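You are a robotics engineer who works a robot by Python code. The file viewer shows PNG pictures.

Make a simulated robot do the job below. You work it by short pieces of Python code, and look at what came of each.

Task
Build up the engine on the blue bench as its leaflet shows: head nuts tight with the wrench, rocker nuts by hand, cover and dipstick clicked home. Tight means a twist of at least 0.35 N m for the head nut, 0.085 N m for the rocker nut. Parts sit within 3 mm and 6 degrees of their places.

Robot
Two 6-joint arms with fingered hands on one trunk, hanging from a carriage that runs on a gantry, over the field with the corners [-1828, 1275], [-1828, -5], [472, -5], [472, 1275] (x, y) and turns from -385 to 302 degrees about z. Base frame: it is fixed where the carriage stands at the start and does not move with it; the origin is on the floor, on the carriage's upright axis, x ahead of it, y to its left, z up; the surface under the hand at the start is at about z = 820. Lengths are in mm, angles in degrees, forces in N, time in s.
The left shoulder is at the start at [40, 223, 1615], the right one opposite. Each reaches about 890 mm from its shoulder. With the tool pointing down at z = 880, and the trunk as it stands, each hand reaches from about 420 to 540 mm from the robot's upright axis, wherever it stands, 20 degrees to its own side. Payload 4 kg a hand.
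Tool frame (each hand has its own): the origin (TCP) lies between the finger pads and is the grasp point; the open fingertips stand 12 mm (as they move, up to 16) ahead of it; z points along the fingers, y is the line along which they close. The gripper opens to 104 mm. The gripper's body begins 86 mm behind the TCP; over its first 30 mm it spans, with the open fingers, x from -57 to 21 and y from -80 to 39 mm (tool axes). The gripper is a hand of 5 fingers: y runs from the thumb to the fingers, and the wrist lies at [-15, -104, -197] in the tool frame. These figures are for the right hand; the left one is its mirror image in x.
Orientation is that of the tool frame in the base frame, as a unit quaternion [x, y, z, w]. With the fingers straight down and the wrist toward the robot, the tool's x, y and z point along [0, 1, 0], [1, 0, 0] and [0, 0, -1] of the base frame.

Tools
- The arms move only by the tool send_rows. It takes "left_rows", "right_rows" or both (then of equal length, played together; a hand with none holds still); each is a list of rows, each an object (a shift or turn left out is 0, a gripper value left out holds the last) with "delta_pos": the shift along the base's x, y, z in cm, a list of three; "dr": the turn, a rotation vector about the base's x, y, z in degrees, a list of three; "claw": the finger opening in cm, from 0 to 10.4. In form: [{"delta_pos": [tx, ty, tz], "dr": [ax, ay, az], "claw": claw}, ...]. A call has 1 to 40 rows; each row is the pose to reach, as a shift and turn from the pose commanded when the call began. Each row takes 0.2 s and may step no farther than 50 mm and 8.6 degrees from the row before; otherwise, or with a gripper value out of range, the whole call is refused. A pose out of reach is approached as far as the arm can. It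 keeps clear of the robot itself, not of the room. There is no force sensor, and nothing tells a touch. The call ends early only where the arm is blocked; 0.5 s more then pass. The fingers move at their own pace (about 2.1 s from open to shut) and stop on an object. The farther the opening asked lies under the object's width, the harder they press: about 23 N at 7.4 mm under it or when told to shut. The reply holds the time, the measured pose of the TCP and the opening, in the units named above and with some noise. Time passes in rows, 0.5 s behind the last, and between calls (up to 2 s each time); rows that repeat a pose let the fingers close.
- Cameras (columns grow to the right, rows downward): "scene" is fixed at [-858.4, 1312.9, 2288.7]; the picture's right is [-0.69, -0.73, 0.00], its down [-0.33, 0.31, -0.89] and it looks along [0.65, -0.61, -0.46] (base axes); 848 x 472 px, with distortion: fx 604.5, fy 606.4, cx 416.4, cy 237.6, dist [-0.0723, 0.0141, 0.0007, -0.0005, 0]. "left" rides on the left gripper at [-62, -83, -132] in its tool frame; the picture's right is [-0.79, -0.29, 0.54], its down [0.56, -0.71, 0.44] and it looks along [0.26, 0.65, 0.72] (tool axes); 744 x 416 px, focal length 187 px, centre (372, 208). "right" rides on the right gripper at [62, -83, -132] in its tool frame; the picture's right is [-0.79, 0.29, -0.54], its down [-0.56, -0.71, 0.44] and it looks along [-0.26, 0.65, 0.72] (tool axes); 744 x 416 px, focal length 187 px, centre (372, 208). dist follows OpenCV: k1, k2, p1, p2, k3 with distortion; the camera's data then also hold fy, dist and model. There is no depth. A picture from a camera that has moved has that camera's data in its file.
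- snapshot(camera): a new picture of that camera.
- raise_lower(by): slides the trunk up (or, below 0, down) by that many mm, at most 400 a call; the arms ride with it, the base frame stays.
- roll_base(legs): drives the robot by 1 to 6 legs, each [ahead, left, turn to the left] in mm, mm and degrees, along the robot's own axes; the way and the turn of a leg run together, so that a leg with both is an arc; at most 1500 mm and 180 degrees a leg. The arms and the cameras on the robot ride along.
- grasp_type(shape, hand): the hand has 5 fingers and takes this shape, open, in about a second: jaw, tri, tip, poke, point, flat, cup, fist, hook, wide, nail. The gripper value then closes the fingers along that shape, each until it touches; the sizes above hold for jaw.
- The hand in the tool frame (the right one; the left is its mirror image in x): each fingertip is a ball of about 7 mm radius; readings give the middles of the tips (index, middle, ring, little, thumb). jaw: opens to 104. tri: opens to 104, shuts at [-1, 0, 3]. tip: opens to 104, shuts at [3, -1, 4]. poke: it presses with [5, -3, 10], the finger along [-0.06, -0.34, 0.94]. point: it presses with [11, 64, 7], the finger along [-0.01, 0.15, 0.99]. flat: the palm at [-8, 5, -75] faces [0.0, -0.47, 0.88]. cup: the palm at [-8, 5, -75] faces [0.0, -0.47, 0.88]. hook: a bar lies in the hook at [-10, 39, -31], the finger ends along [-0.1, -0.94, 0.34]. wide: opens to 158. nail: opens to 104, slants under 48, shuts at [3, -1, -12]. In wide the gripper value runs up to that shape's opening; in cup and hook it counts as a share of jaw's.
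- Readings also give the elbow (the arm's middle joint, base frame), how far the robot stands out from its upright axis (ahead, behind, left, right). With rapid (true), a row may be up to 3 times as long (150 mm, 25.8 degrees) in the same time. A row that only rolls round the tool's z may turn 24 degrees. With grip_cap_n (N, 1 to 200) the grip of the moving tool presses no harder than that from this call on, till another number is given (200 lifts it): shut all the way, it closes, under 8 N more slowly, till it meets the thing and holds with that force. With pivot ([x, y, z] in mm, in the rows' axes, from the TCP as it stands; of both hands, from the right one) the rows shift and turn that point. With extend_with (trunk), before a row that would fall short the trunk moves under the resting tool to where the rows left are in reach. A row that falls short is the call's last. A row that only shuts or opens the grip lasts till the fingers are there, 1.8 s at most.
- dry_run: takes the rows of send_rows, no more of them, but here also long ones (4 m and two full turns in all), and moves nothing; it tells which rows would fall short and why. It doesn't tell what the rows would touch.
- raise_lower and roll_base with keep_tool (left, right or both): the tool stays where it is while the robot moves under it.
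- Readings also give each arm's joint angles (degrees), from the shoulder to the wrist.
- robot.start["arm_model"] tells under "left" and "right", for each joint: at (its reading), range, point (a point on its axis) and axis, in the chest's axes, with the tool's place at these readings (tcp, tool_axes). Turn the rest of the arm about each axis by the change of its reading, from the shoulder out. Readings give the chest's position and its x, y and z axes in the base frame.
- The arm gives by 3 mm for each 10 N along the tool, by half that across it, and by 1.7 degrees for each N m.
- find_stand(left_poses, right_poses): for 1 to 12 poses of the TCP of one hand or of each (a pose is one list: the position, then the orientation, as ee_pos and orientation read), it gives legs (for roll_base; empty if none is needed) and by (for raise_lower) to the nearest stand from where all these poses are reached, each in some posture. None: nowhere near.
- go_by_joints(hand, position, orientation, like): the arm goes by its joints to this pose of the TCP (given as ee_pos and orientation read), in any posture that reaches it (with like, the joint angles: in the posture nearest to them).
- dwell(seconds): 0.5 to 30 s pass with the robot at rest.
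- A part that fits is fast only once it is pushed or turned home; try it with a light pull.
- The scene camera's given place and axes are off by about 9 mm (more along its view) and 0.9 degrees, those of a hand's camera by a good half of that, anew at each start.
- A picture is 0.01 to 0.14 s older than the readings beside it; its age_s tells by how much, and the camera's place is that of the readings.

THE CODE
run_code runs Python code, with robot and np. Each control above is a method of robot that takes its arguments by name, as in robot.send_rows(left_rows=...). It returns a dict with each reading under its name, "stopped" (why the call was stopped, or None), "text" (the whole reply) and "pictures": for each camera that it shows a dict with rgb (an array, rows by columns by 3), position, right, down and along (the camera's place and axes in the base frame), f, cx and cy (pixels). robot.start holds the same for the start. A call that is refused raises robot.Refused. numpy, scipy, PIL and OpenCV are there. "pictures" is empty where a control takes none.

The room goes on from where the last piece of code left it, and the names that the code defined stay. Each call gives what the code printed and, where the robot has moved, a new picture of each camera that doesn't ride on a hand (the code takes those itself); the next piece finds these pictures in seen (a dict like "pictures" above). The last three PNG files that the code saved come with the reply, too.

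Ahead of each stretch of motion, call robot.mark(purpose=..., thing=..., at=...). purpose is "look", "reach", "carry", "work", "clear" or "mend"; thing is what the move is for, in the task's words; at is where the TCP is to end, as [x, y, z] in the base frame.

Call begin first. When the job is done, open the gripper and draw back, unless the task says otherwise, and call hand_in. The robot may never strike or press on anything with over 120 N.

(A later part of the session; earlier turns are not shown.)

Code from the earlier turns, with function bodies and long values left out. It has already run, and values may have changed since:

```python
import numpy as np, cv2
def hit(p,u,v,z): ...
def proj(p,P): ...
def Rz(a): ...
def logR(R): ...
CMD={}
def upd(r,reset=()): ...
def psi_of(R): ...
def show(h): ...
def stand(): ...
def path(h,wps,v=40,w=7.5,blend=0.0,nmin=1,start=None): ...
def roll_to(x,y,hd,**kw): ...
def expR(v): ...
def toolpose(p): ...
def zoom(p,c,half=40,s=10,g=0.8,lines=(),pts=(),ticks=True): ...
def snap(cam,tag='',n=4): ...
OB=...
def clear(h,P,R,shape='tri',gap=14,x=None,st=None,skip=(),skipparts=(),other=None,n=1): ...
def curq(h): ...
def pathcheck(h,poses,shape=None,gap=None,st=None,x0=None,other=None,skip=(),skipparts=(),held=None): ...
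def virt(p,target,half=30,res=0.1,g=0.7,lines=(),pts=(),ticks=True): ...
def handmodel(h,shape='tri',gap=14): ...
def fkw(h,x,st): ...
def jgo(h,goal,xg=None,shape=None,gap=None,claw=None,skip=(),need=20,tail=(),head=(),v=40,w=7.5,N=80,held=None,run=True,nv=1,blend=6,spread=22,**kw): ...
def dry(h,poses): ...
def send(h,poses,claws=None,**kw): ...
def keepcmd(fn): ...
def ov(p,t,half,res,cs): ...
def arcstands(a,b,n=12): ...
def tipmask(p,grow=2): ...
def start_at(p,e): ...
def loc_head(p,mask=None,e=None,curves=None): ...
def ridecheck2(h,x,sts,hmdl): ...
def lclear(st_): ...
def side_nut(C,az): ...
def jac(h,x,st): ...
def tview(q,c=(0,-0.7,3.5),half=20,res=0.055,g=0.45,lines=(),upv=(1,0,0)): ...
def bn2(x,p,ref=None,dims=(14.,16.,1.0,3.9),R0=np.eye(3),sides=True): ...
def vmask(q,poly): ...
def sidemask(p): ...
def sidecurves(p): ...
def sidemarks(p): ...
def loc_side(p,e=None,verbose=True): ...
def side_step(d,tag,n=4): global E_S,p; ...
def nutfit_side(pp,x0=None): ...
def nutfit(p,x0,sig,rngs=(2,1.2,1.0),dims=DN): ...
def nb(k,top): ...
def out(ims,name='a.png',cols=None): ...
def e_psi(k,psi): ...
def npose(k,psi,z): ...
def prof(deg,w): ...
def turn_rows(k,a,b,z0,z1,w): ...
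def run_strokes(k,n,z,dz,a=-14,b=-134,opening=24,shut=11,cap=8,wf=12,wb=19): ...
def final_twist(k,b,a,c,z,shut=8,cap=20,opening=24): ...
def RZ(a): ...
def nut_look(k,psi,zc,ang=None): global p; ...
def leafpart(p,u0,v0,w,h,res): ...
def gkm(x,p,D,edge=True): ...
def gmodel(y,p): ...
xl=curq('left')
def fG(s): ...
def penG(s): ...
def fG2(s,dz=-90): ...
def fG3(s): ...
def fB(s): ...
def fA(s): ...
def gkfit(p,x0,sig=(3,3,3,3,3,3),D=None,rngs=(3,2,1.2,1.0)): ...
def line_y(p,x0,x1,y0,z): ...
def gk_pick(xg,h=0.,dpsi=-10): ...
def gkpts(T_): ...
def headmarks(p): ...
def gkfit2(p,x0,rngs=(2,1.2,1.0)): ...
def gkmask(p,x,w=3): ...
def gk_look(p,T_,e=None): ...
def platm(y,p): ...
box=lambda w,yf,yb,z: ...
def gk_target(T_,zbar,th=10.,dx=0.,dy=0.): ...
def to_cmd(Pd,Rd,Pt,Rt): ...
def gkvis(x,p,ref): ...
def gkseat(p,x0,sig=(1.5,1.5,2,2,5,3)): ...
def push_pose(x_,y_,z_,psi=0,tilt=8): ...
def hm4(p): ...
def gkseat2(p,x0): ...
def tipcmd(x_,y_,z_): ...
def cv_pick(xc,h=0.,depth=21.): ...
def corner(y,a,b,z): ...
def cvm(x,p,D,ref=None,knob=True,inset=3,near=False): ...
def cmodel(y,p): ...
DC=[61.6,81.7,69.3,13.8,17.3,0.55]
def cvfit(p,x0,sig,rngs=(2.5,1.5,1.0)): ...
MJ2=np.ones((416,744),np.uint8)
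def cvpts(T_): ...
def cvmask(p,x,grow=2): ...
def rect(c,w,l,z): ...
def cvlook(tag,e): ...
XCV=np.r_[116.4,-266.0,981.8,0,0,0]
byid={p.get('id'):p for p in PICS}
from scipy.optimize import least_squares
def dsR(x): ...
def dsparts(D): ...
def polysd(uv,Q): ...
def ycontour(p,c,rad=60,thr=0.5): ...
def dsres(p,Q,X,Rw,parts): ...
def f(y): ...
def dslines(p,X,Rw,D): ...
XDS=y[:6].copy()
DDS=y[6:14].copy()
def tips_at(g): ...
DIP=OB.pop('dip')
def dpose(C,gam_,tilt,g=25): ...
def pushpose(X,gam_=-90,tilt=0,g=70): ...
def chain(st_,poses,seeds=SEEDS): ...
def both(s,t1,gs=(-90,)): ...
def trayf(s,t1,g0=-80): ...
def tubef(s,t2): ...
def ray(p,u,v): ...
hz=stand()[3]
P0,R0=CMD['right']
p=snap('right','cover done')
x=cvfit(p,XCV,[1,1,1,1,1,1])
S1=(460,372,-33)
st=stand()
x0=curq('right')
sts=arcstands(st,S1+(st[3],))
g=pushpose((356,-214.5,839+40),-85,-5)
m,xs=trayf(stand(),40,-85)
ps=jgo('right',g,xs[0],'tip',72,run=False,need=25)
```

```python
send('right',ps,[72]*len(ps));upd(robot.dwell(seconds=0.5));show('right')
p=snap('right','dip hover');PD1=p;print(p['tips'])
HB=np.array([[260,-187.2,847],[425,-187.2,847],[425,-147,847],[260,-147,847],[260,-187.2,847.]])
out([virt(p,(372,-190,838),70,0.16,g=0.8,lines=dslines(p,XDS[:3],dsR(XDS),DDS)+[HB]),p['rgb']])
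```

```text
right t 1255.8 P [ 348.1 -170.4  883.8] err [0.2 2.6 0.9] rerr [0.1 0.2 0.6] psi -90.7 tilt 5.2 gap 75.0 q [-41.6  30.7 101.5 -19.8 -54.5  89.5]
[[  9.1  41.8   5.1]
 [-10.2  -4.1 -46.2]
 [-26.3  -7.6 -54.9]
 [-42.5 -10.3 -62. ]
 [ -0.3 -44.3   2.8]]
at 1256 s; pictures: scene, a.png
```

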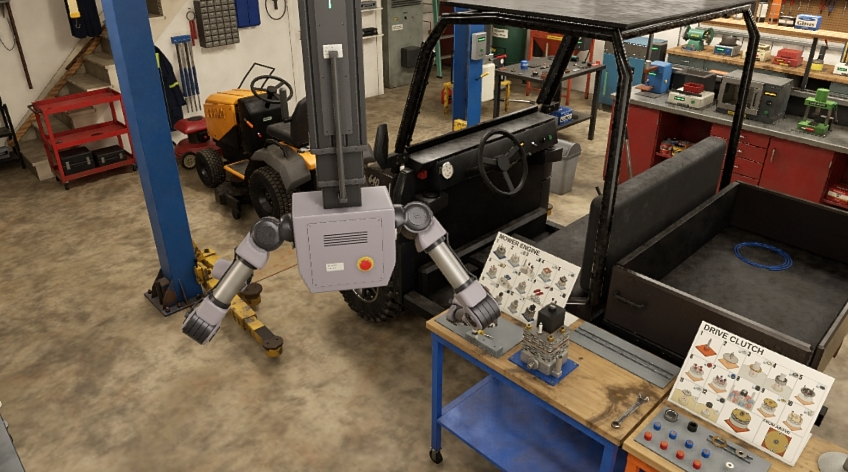

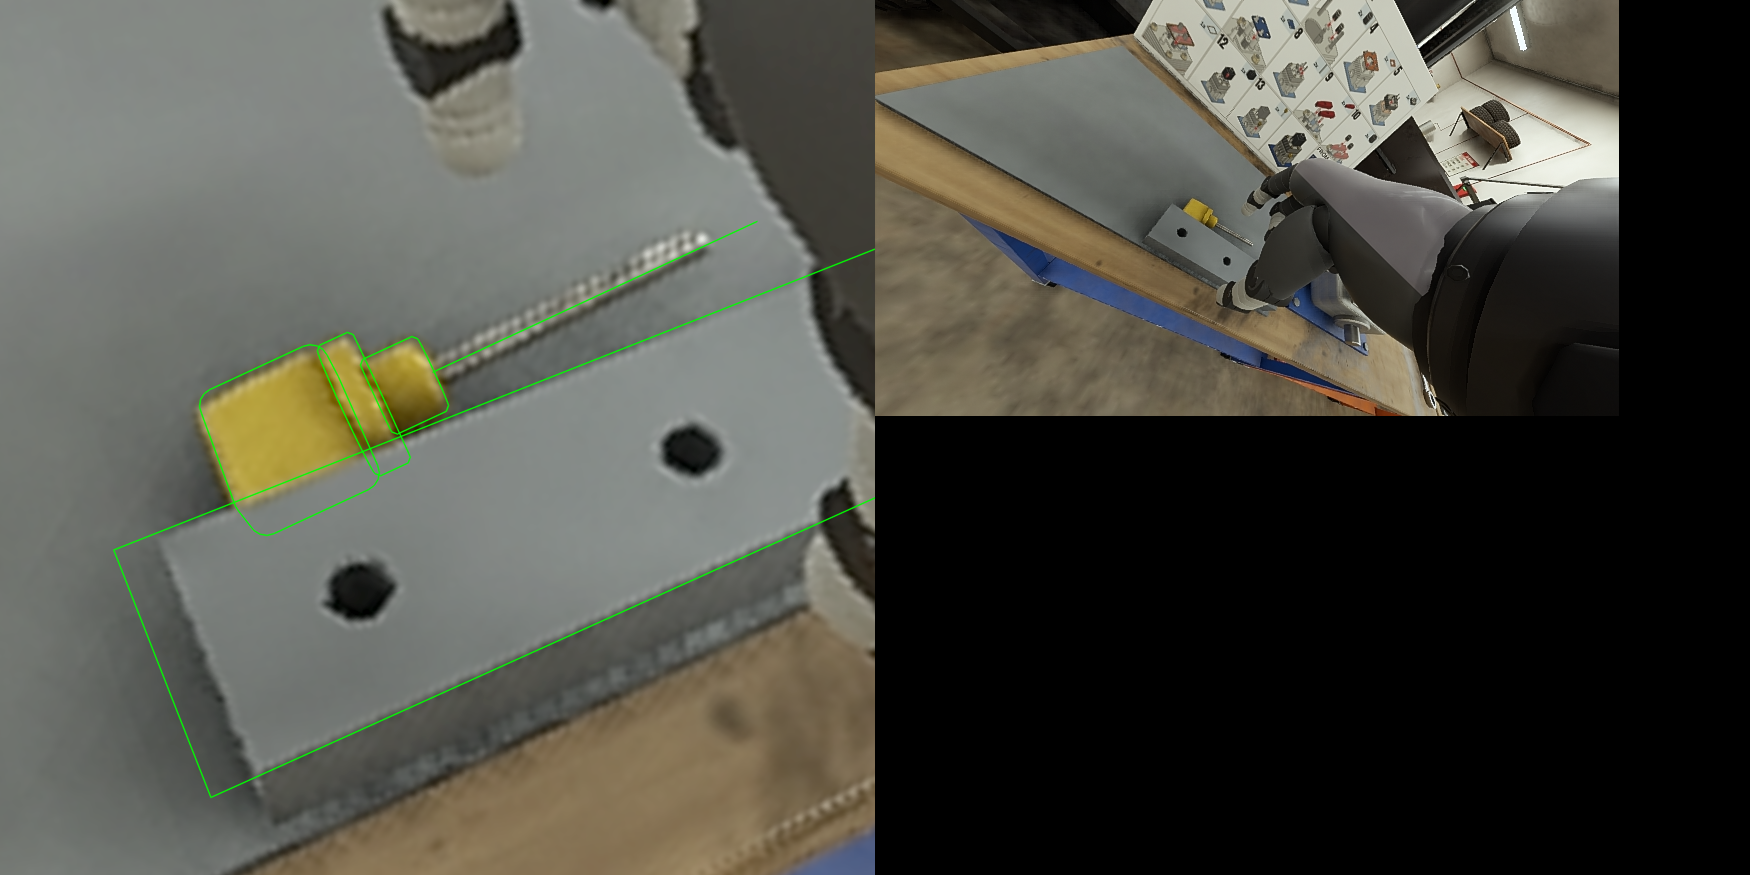

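```python
p=PD1;V=p['V']
print(hit(V,160,541,847),hit(V,252,772,847),hit(V,800,289,847))
Pt,Rt=toolpose(p);print(Pt,Pt-CMD['right'][0]);tp=np.array(p['tips']);print('index',Pt+Rt@tp[0],'thumb',Pt+Rt@tp[4])
# triangulate the holder corner with two older views
ims=[]
for i in(326,337,8):
    q=byid[i];ims.append(virt(q,(412,-190,845),25,0.1,g=0.8,pts=[(417,-187.6,847)],lines=[np.array([[380,-187.6,847],[417,-187.6,847],[417,-160,847.]])]))
out(ims)
```

```text
[ 418.5 -185.6  847. ] [ 419.  -147.8  847. ] [ 308.2 -185.2  847. ]
[ 347.7 -171.4  882.5] [-0.2  1.6 -0.3]
index [ 355.8 -213.4  877.5] thumb [ 347.6 -127.2  878.9]
at 1256 s; pictures: a.png
```

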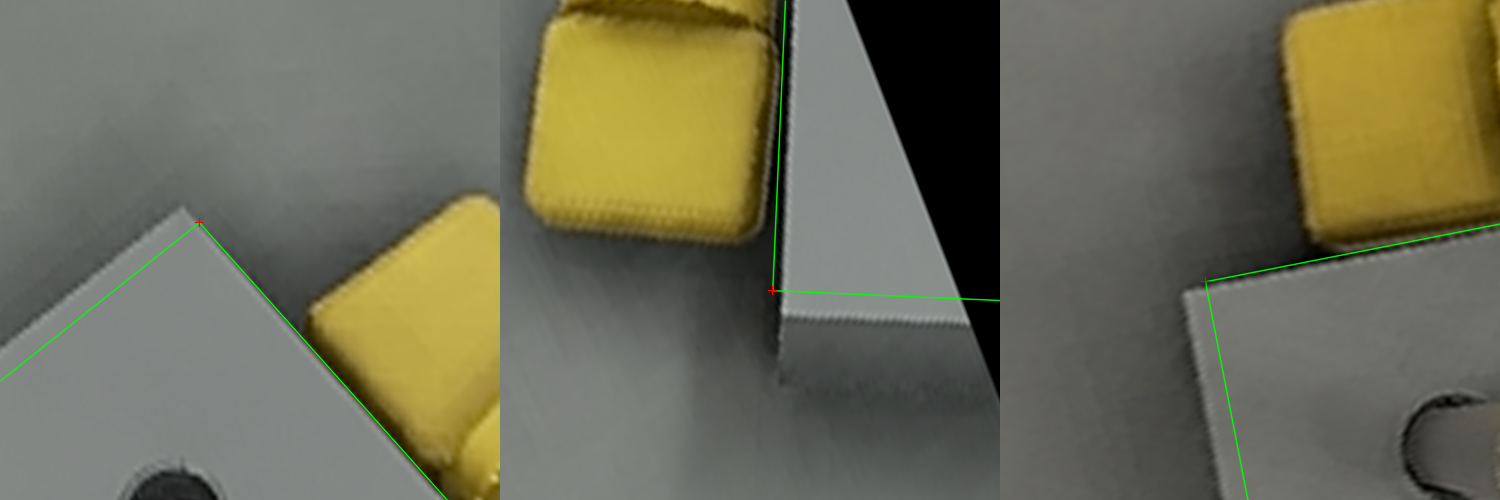

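```python
OB['holder']=('b',np.array([339.7,-167.2,834.]),np.array([79.7,19.8,13.]),np.eye(3))
I0=Pt+Rt@tp[0];P0,R0=CMD['right'];d=np.array([360,-214.6,839.5])-I0
ps=path('right',[(P0+d,R0)],16,5,nmin=4)
print(pathcheck('right',ps,'tip',72,skip=('dip',)))
send('right',ps)
robot.mark(purpose='work',thing='dipstick',at=[float(v) for v in P0+d+[51,0,0]])
ps=path('right',[(P0+d+[51,0,0],R0)],8,5)
send('right',ps);upd(robot.dwell(seconds=0.5));show('right')
p=snap('right','dip pushed');PD2=p
X=XDS.copy();X[0]+=40
out([virt(p,(410,-195,838),70,0.16,g=0.8,lines=dslines(p,X[:3],dsR(X),DDS)),p['rgb']])
```

```text
{'margin': 25.9, 'clear': (8.2, 'holder', 'thumbtip', 3), 'jump': 3, 'n': 4, 'x': array([-35.8,  25.8,  91.5, -23.5, -48.9,  88.6])}
right t 1259.7 P [ 403.4 -170.7  845.1] err [0.3 3.4 0.2] rerr [0.1 0.2 0.6] psi -90.7 tilt 5.2 gap 74.9 q [-29.1  20.1  91.8 -24.8 -53.5  81.3]
at 1260 s; pictures: scene, a.png
```

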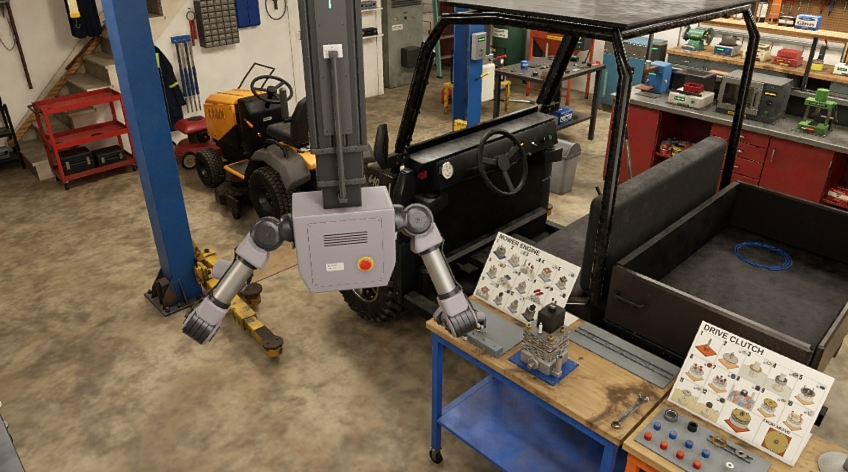

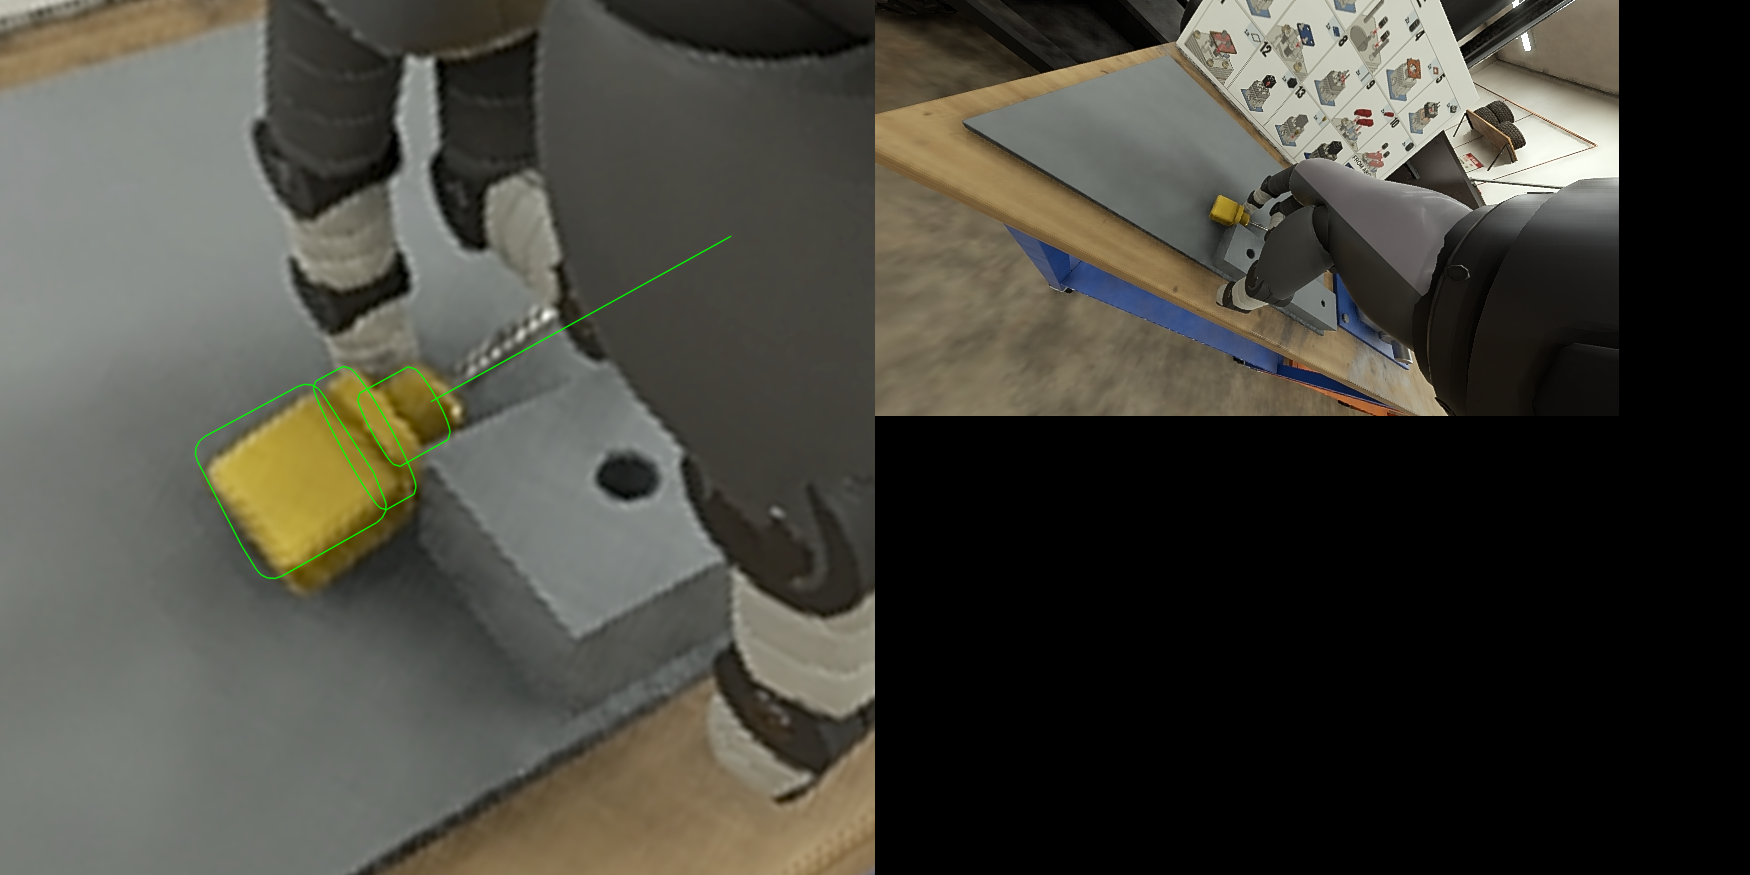

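```python
def dsfit(p,x0,sig,Rf=dsR,keep=None,blade=True,Q=None):
    Q=ycontour(p,x0[:3]+Rf(x0)@[0,0,14]) if Q is None else Q
    if keep is not None: Q=Q[keep(Q)]
    parts=dsparts(DDS);x=np.array(x0,float)
    for sc in(1.5,0.6,0.3):
        def f(y):
            e=dsres(p,Q,y[:3],Rf(y),parts)/sc;return np.r_[np.sign(e)*np.sqrt(np.log1p(e*e))*0.5,(y-x0)/sig]
        s=least_squares(f,x);x=s.x
    with np.printoptions(precision=2): print('ds',x,'sd',np.sqrt(np.diag(np.linalg.inv(s.jac.T@s.jac))),'med',np.median(np.abs(dsres(p,Q,x[:3],Rf(x),parts))),len(Q))
    return x
p=PD2;x=dsfit(p,np.array([416,-200,838.0,4,-12.8,0]),np.array([4,4,0.7,8,1,1.5]));XD2=x
Pt,Rt=toolpose(p);print(Pt-CMD['right'][0],'index',Pt+Rt@np.array(p['tips'][0]))
HB=np.array([[300,-186.7,847],[419.3,-186.7,847],[419.3,-147.5,847],[300,-147.5,847]])
out([virt(p,(415,-195,838),45,0.1,g=0.8,lines=dslines(p,x[:3],dsR(x),DDS)+[HB])])
```

```text
ds [ 414.95 -200.57  837.91    5.33  -13.35    0.47] sd [0.2  0.48 0.52 0.83 0.83 1.24] med 0.13679672782642172 127
[-0.2  1.8  0.3] index [ 410.7 -215.3  841.5]
at 1260 s; pictures: a.png
```

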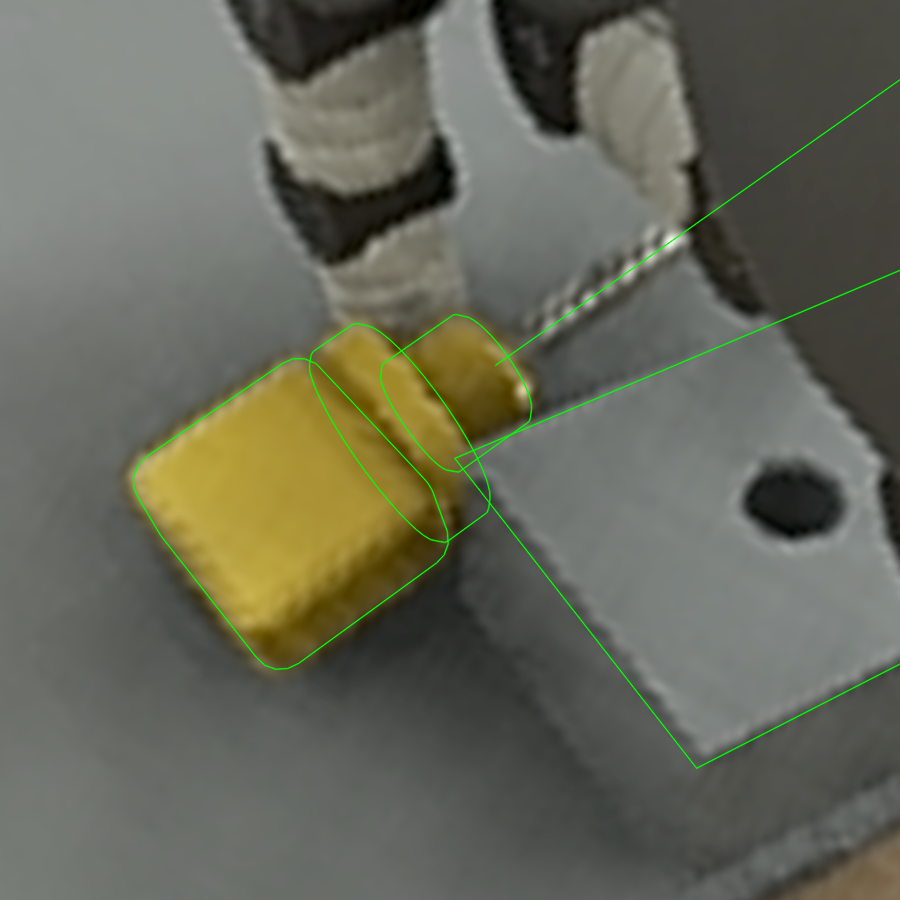

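```python
def set_dip(x,Rf=dsR):
    Rw=Rf(x);OB['dip']=('b',x[:3]+Rw@[0,0,17.2],np.array([12.5,6.5,11.]),Rw);OB['dipc']=('b',x[:3]+Rw@[0,0,3.1],np.array([11.,11.,3.1]),Rw);OB['dipb']=('b',x[:3]+Rw@[0,0,-35],np.array([2.3,2.3,26.]),Rw)
set_dip(XD2);T1=41
Cg=XD2[:3]+dsR(XD2)@[0,0,17.3]+[0,0,0.8];gam0=XD2[3]-90
Pg,Rg=dpose(Cg,gam0,-T1,25);e0=Pt-CMD['right'][0];print(Cg,Pg)
P0,R0=CMD['right']
robot.mark(purpose='reach',thing='dipstick',at=[float(v) for v in Pg])
wp=[(P0+[-1,-4,12],R0),(P0+[6,-10,26],expR(np.degrees(logR(Rg@R0.T))*0.3)@R0),(Pg-e0+[3,0,24],Rz(-0.6)@Rg)]
ps=path('right',wp,16,7,5);n=len(ps);cl=[72,72]+list(np.linspace(66,38,n-3))+[38]
x_=curq('right')
for (P,R),c in zip(ps,cl): print(P,round(c),clear('right',P+e0,R,'tip',c,n=3))
print(pathcheck('right',ps,'tip',50),dry('right',ps))
```

```text
[ 431.7 -199.   834.7] [ 431.2 -199.3  839.8]
[ 402.5 -176.4  851.6] 72 [(2.6, 'dipc', 'indextip'), (7.7, 'holder', 'thumbtip'), (7.9, 'dip', 'indextip')]
[ 404.9 -180.6  862.6] 72 [(8.0, 'holder', 'thumbtip'), (9.1, 'dipc', 'indextip'), (15.0, 'dip', 'indextip')]
[ 409.1 -184.1  869.9] 66 [(10.5, 'holder', 'thumbtip'), (14.2, 'dipc', 'indextip'), (19.8, 'dip', 'indextip')]
[ 415.1 -188.2  869.1] 59 [(8.7, 'holder', 'thumbtip'), (13.7, 'dipc', 'indextip'), (18.3, 'dip', 'indextip')]
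[ 421.3 -192.3  867.3] 52 [(6.7, 'holder', 'thumbtip'), (13.7, 'dipc', 'indextip'), (16.9, 'dip', 'indextip')]
[ 427.5 -196.5  865.5] 45 [(6.7, 'holder', 'thumbtip'), (14.1, 'dipc', 'indextip'), (16.7, 'dip', 'indextip')]
[ 432.2 -199.6  864.2] 38 [(8.4, 'holder', 'thumbtip'), (13.8, 'dipc', 'thumbtip'), (14.8, 'dip', 'thumbtip')]
[ 434.3 -201.   863.5] 38 [(9.5, 'holder', 'thumbtip'), (13.3, 'dipc', 'thumbtip'), (13.5, 'dip', 'thumbtip')]
{'margin': 19.9, 'clear': (-5.0, 'holder', 'thumbtip', 0), 'jump': 6, 'n': 8, 'x': array([ -5. ,   8.4,  67.6, -51.4, -78.4,  66.3])} (True, 'every row is in reach')
at 1260 s; pictures: scene
```

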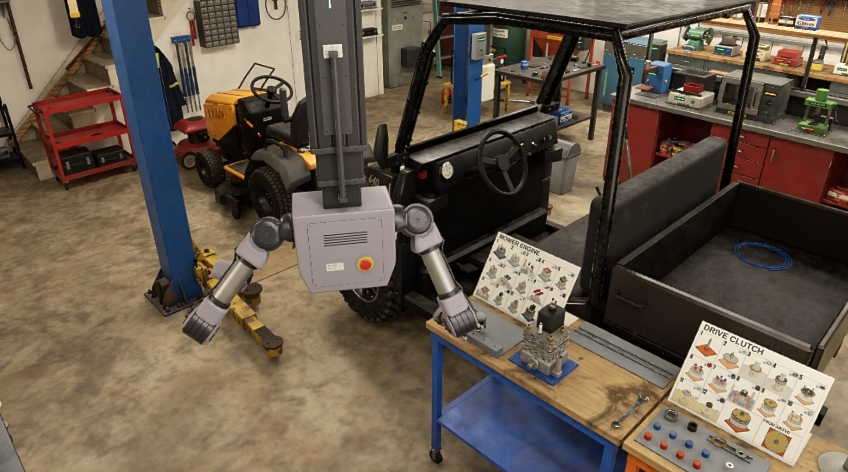

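```python
send('right',ps,cl);upd(robot.dwell(seconds=0.5));show('right')
p=snap('right','dip pre');PD3=p;print(p['tips'])
x=dsfit(p,XD2,np.array([2,2,2,3,1,1.5]));XD3=x
Pt,Rt=toolpose(p);tp=np.array(p['tips']);print(Pt-CMD['right'][0],'index',Pt+Rt@tp[0],'thumb',Pt+Rt@tp[4])
out([virt(p,(425,-197,845),45,0.1,g=0.8,lines=dslines(p,x[:3],dsR(x),DDS)+[HB],pts=[Pt+Rt@tp[0],Pt+Rt@tp[4]]),p['rgb']])
```

```text
right t 1262.2 P [ 434.9 -198.8  864.5] err [0.6 2.2 1. ] rerr [0.3 0.1 0.1] psi -94.8 tilt 41.1 gap 35.8 q [ -5.4   8.1  68.6 -51.5 -78.8  65.6]
[[  8.4  25.    4.2]
 [-10.2  -4.1 -46.6]
 [-26.5  -6.6 -55.5]
 [-42.5 -10.3 -62. ]
 [ -0.1 -27.3   2.7]]
ds [ 412.65 -199.82  839.15    5.7   -12.62    0.23] sd [0.79 0.47 0.4  0.7  0.68 1.1 ] med 0.16101941480724236 115
[-1.4  3.   1.4] index [ 435.8 -224.1  859.8] thumb [ 432.  -171.3  859.1]
at 1262 s; pictures: scene, a.png
```

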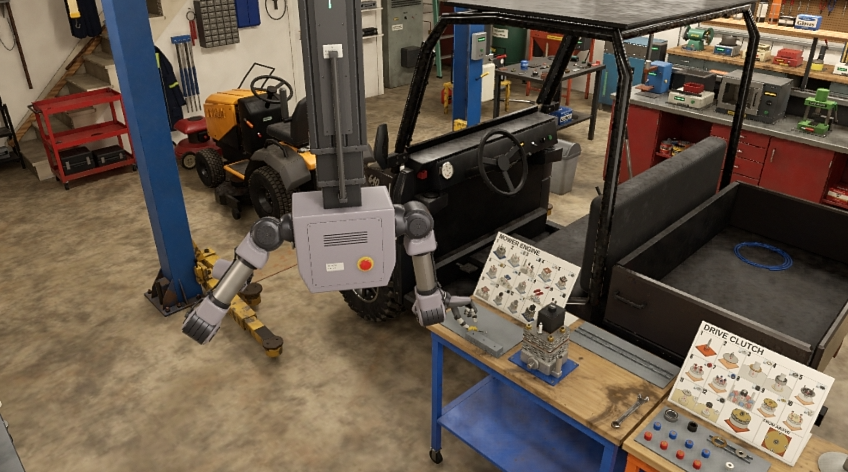

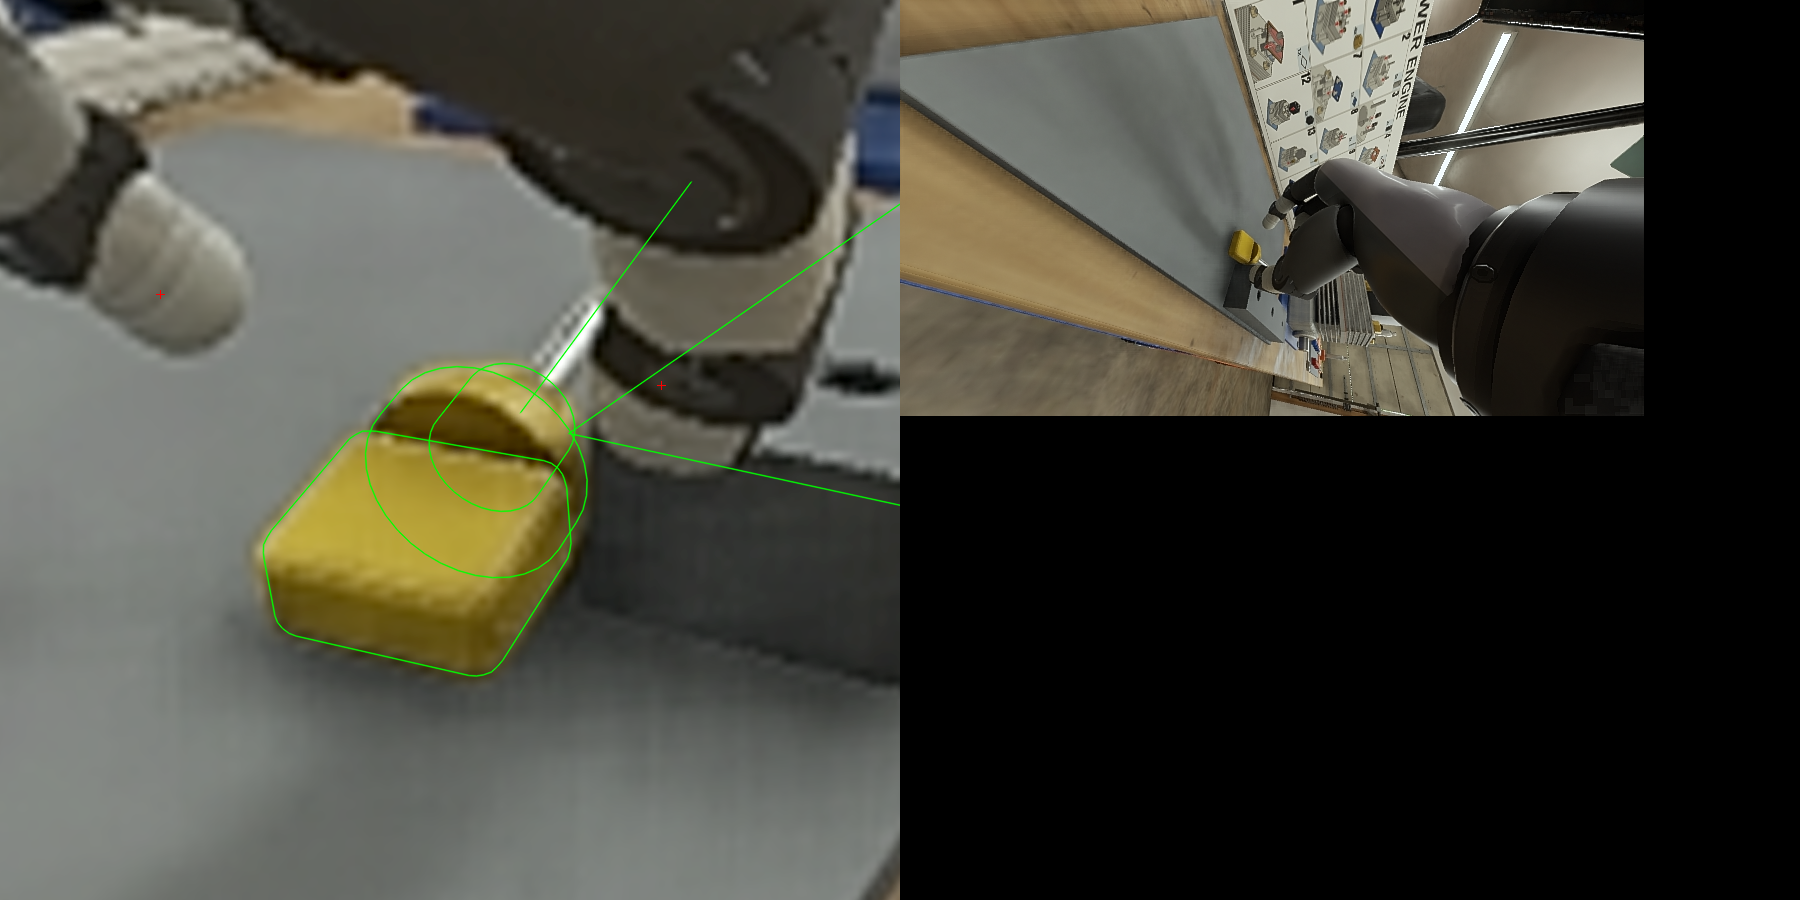

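```python
Cg=XD3[:3]+dsR(XD3)@[0,0,17.5]+[1.3,0,1.3];Pg,Rg=dpose(Cg,XD3[3]-90,-T1,25)
g=to_cmd(Pg,Rg,Pt,Rt);P0,R0=CMD['right'];print(g[0]-P0,np.degrees(logR(g[1]@R0.T)))
send('right',path('right',[g],9,3,nmin=4));upd(robot.dwell(seconds=0.5));show('right')
p=snap('right','dip at');PD4=p
x=dsfit(p,XD3,np.array([2,2,2,3,1,1.5]));XD4=x
Pt,Rt=toolpose(p);tp=np.array(p['tips']);Rw=dsR(x);print(Pt-CMD['right'][0],'index',(Pt+Rt@tp[0]-x[:3])@Rw,'thumb',(Pt+Rt@tp[4]-x[:3])@Rw)
out([virt(p,(428,-197,838),40,0.09,g=0.8,lines=dslines(p,x[:3],dsR(x),DDS)+[HB],pts=[Pt+Rt@tp[0],Pt+Rt@tp[4]]),virt(p,(428,-197,838),40,0.09,g=0.8)])
```

```text
[ -2.6  -0.3 -23.2] [-0.2 -0.2  0.9]
right t 1263.9 P [ 433.  -197.9  840.8] err [1.2 3.5 0.5] rerr [0.6 0.5 0. ] psi -93.9 tilt 41.3 gap 36.2 q [ -4.1   7.9  62.4 -53.  -75.2  69.2]
ds [ 413.02 -201.66  837.95    6.16  -12.32    0.55] sd [0.88 0.55 0.38 0.99 0.72 1.02] med 0.6225369630770672 179
[0.8 1.8 0.9] index [-26.2   2.7  19.9] thumb [26.9  2.  20.7]
at 1264 s; pictures: scene, a.png
```

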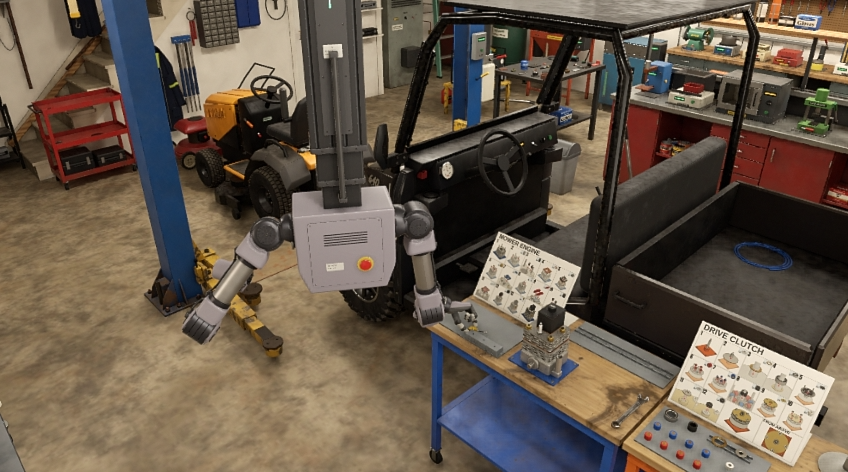

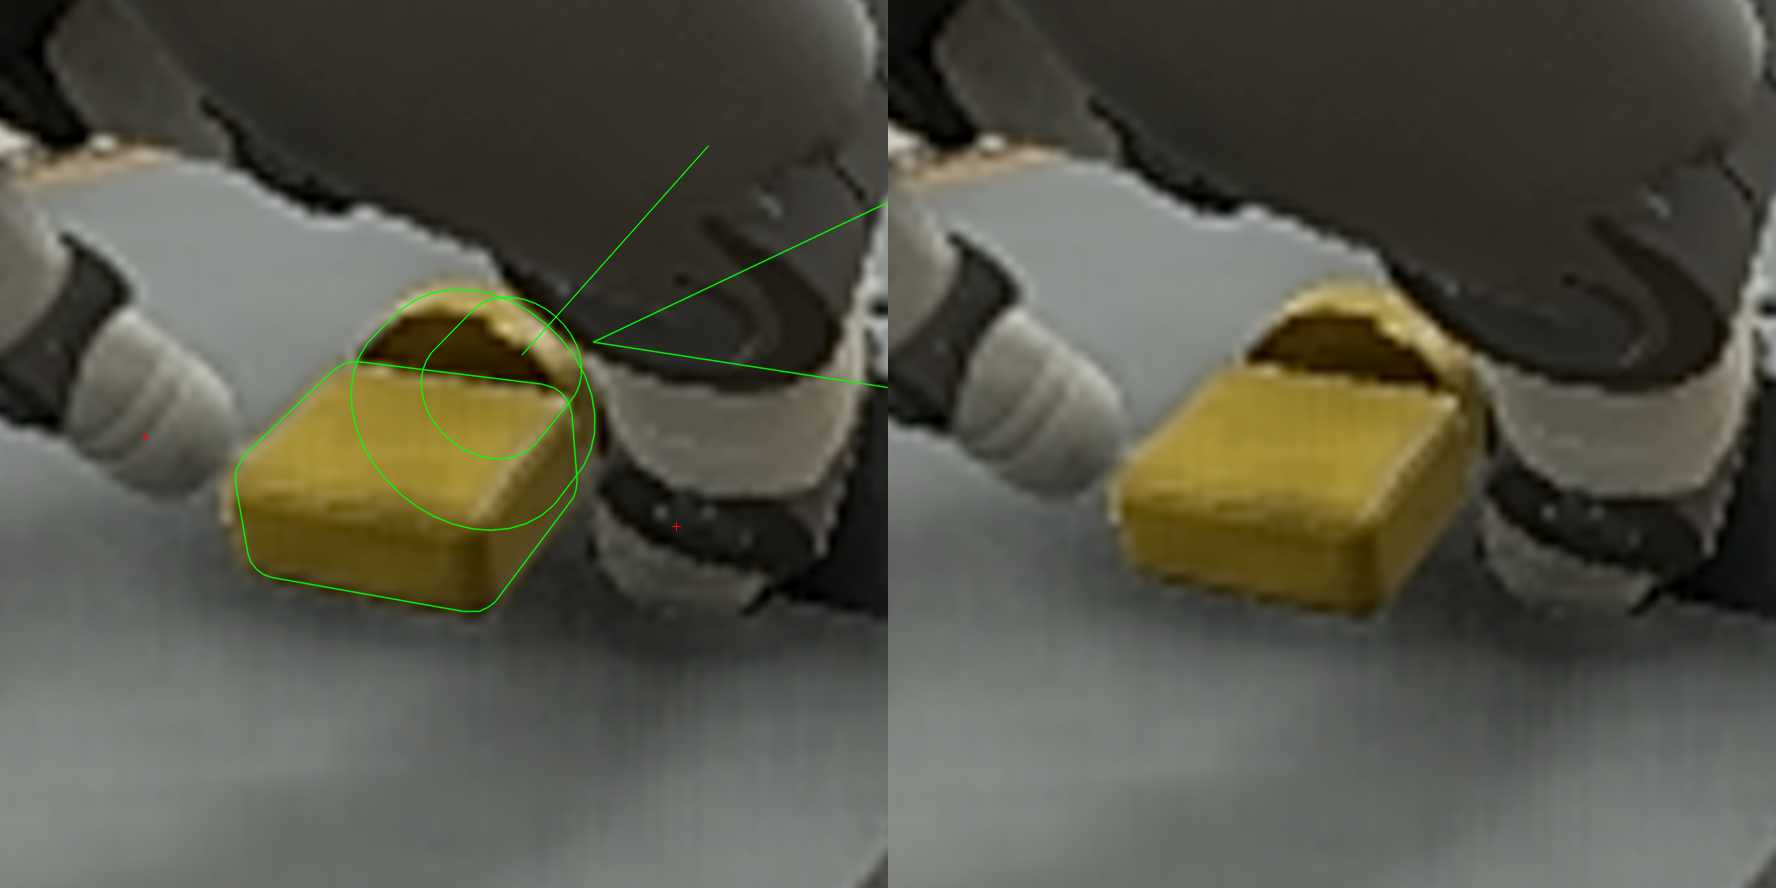

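```python
P0,R0=CMD['right'];P1=P0+[0,0,-0.7]
send('right',[(P1,R0)]*6,[19.5]*6,grip_cap_n=16);show('right')
p=snap('right','dip grip');PD5=p;print(p['tips'])
out([virt(p,(428,-197,838),40,0.09,g=0.8)])
```

```text
right t 1266.2 P [ 432.9 -197.9  840.6] err [1.1 3.5 1. ] rerr [0.5 0.5 0.1] psi -93.9 tilt 41.3 gap 23.7 q [ -4.1   7.9  62.3 -53.  -75.2  69.3]
[[  7.3  16.    3.2]
 [ -9.5  -2.5 -59.7]
 [-27.7  -3.8 -66. ]
 [-43.1  -8.5 -70.3]
 [ -1.4 -18.6   3. ]]
at 1266 s; pictures: scene, a.png
```

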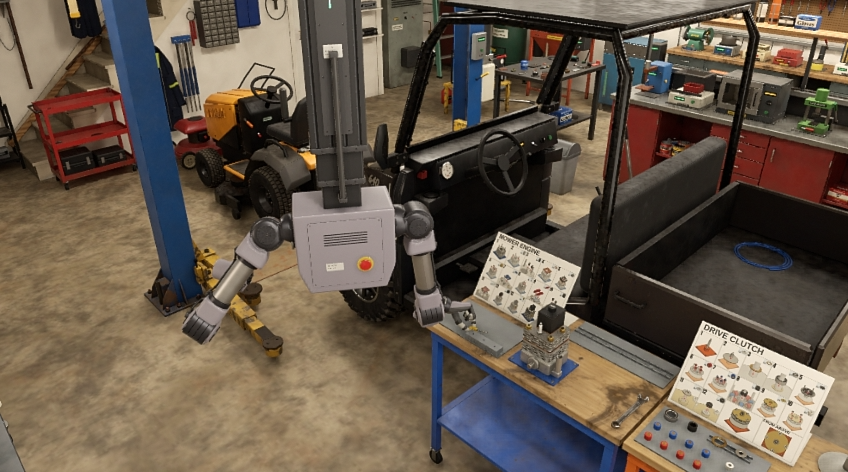

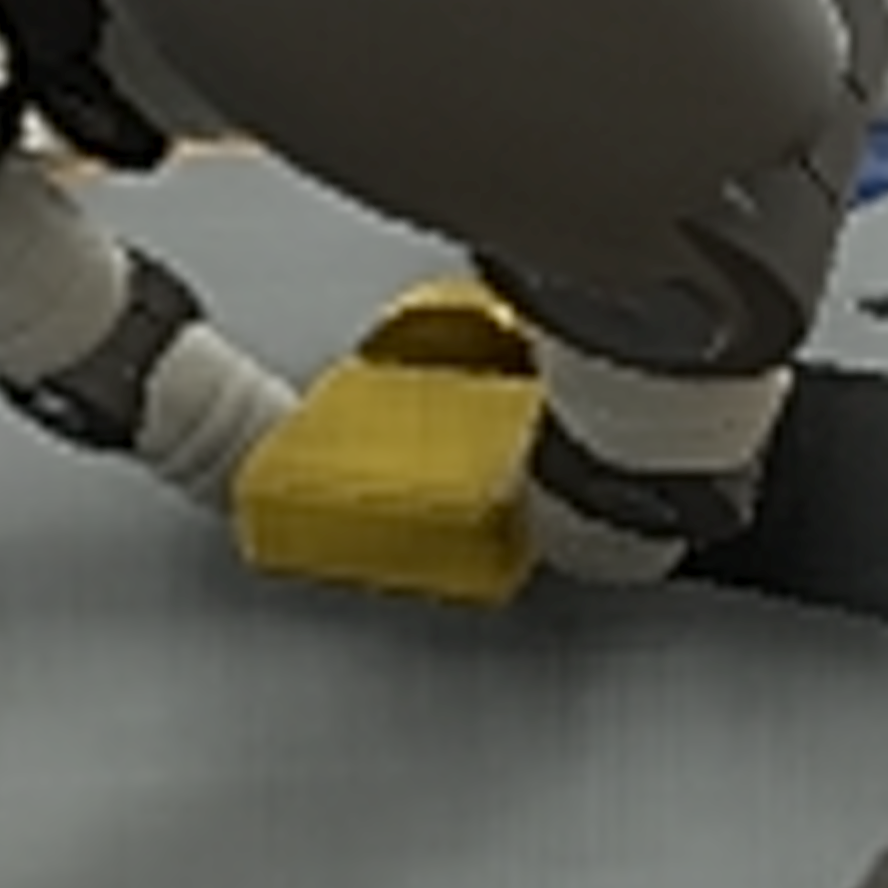

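```python
for k in('dip','dipc','dipb'): OB.pop(k,None)
robot.mark(purpose='carry',thing='dipstick',at=[29.,-214.,938.])
P0,R0=CMD['right']
send('right',path('right',[(P0+[1,-2,10],R0),(P0+[4,-2,34],R0)],12,5,3));upd(robot.dwell(seconds=0.5));show('right')
p=snap('right','dip lifted');PD6=p;print(p['tips'])
Pt,Rt=toolpose(p);X=XD4.copy();X[:3]+=Pt-toolpose(PD4)[0]
out([virt(p,X[:3]+[10,0,0],60,0.13,g=0.8,lines=dslines(p,X[:3],dsR(X),DDS)),p['rgb']])
```

```text
right t 1268.2 P [ 434.9 -200.1  874.1] err [-0.9  3.3  0.5] rerr [0.5 0.4 0.5] psi -93.5 tilt 41.2 gap 23.8 q [ -6.3   8.5  71.4 -51.3 -79.1  63.5]
[[  7.3  16.    3.2]
 [ -9.5  -2.5 -59.7]
 [-27.7  -3.8 -66. ]
 [-42.4  -7.  -70.8]
 [  0.2 -18.9   2. ]]
at 1268 s; pictures: scene, a.png
```

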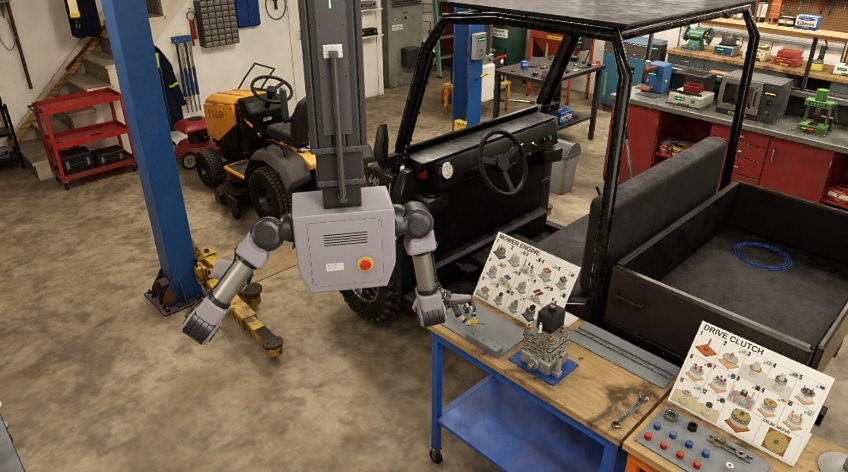

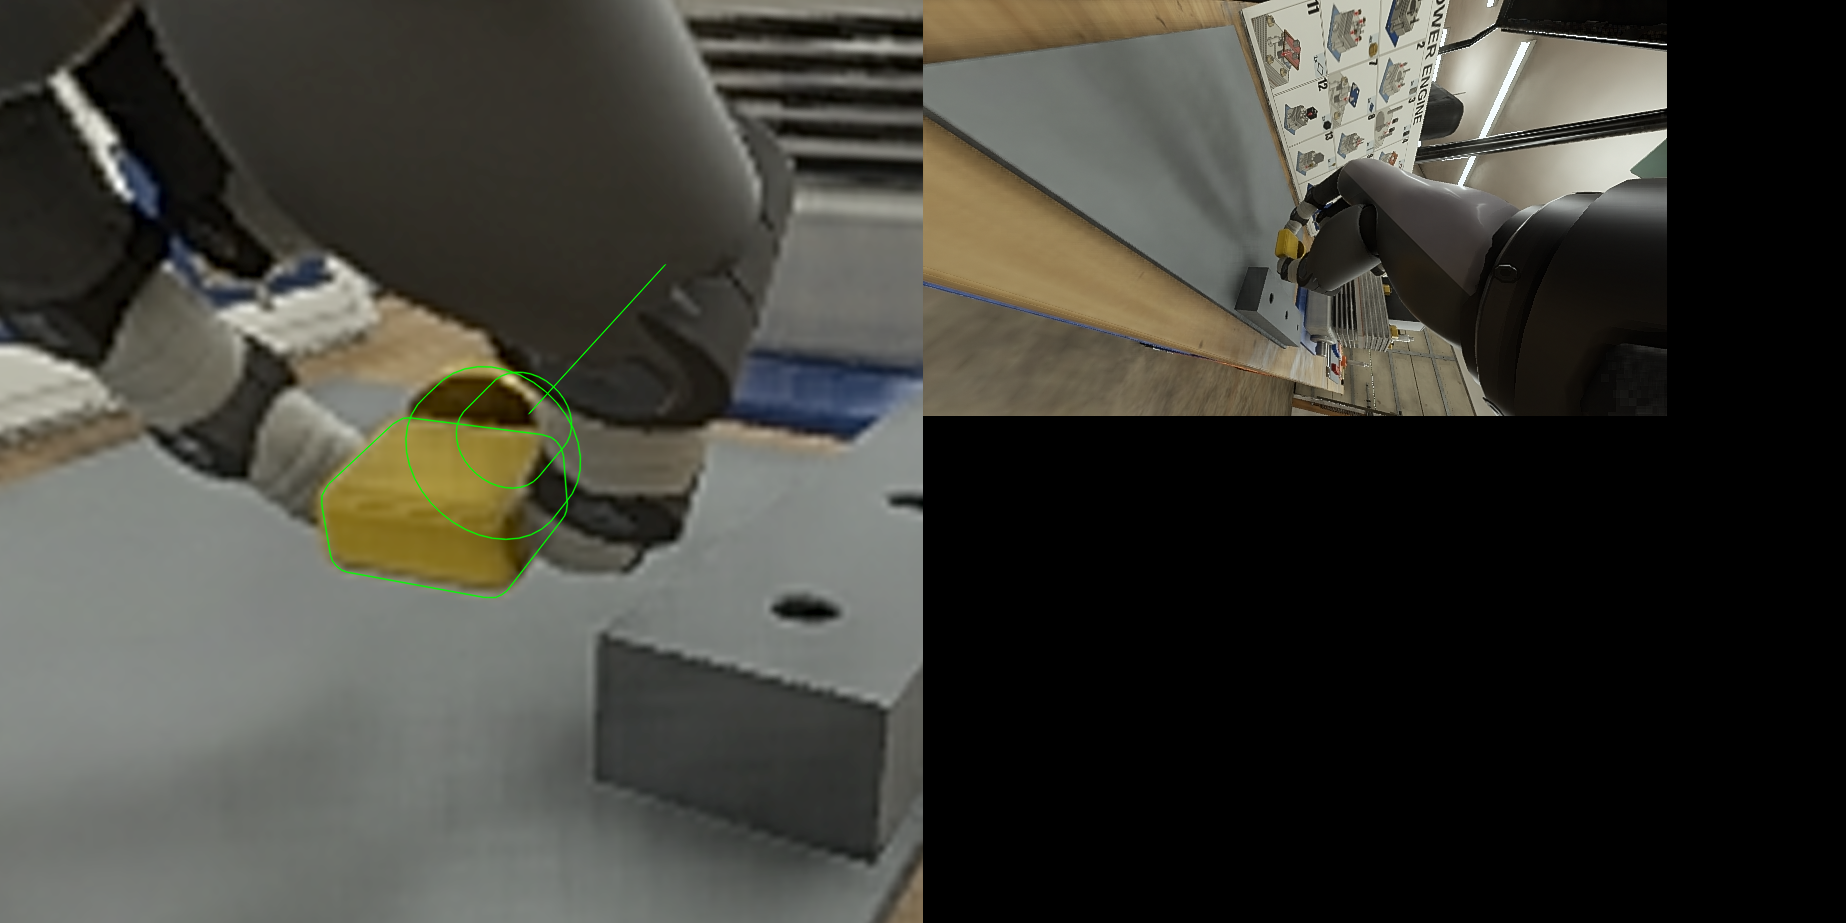

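```python
c=proj(PD6,X[:3]+dsR(X)@[0,0,16])[0];print(c)
out([zoom(q,c,26,14,0.9) for q in(PD4,PD5,PD6)],cols=3)
```

```text
[363.7 246.1]
at 1268 s; pictures: none, as the robot has not moved
```

```python
out([zoom(q,c,22,14,0.9) for q in(PD4,PD5,PD6)],'b.png',cols=3)
```

```text
at 1268 s; pictures: b.png
```

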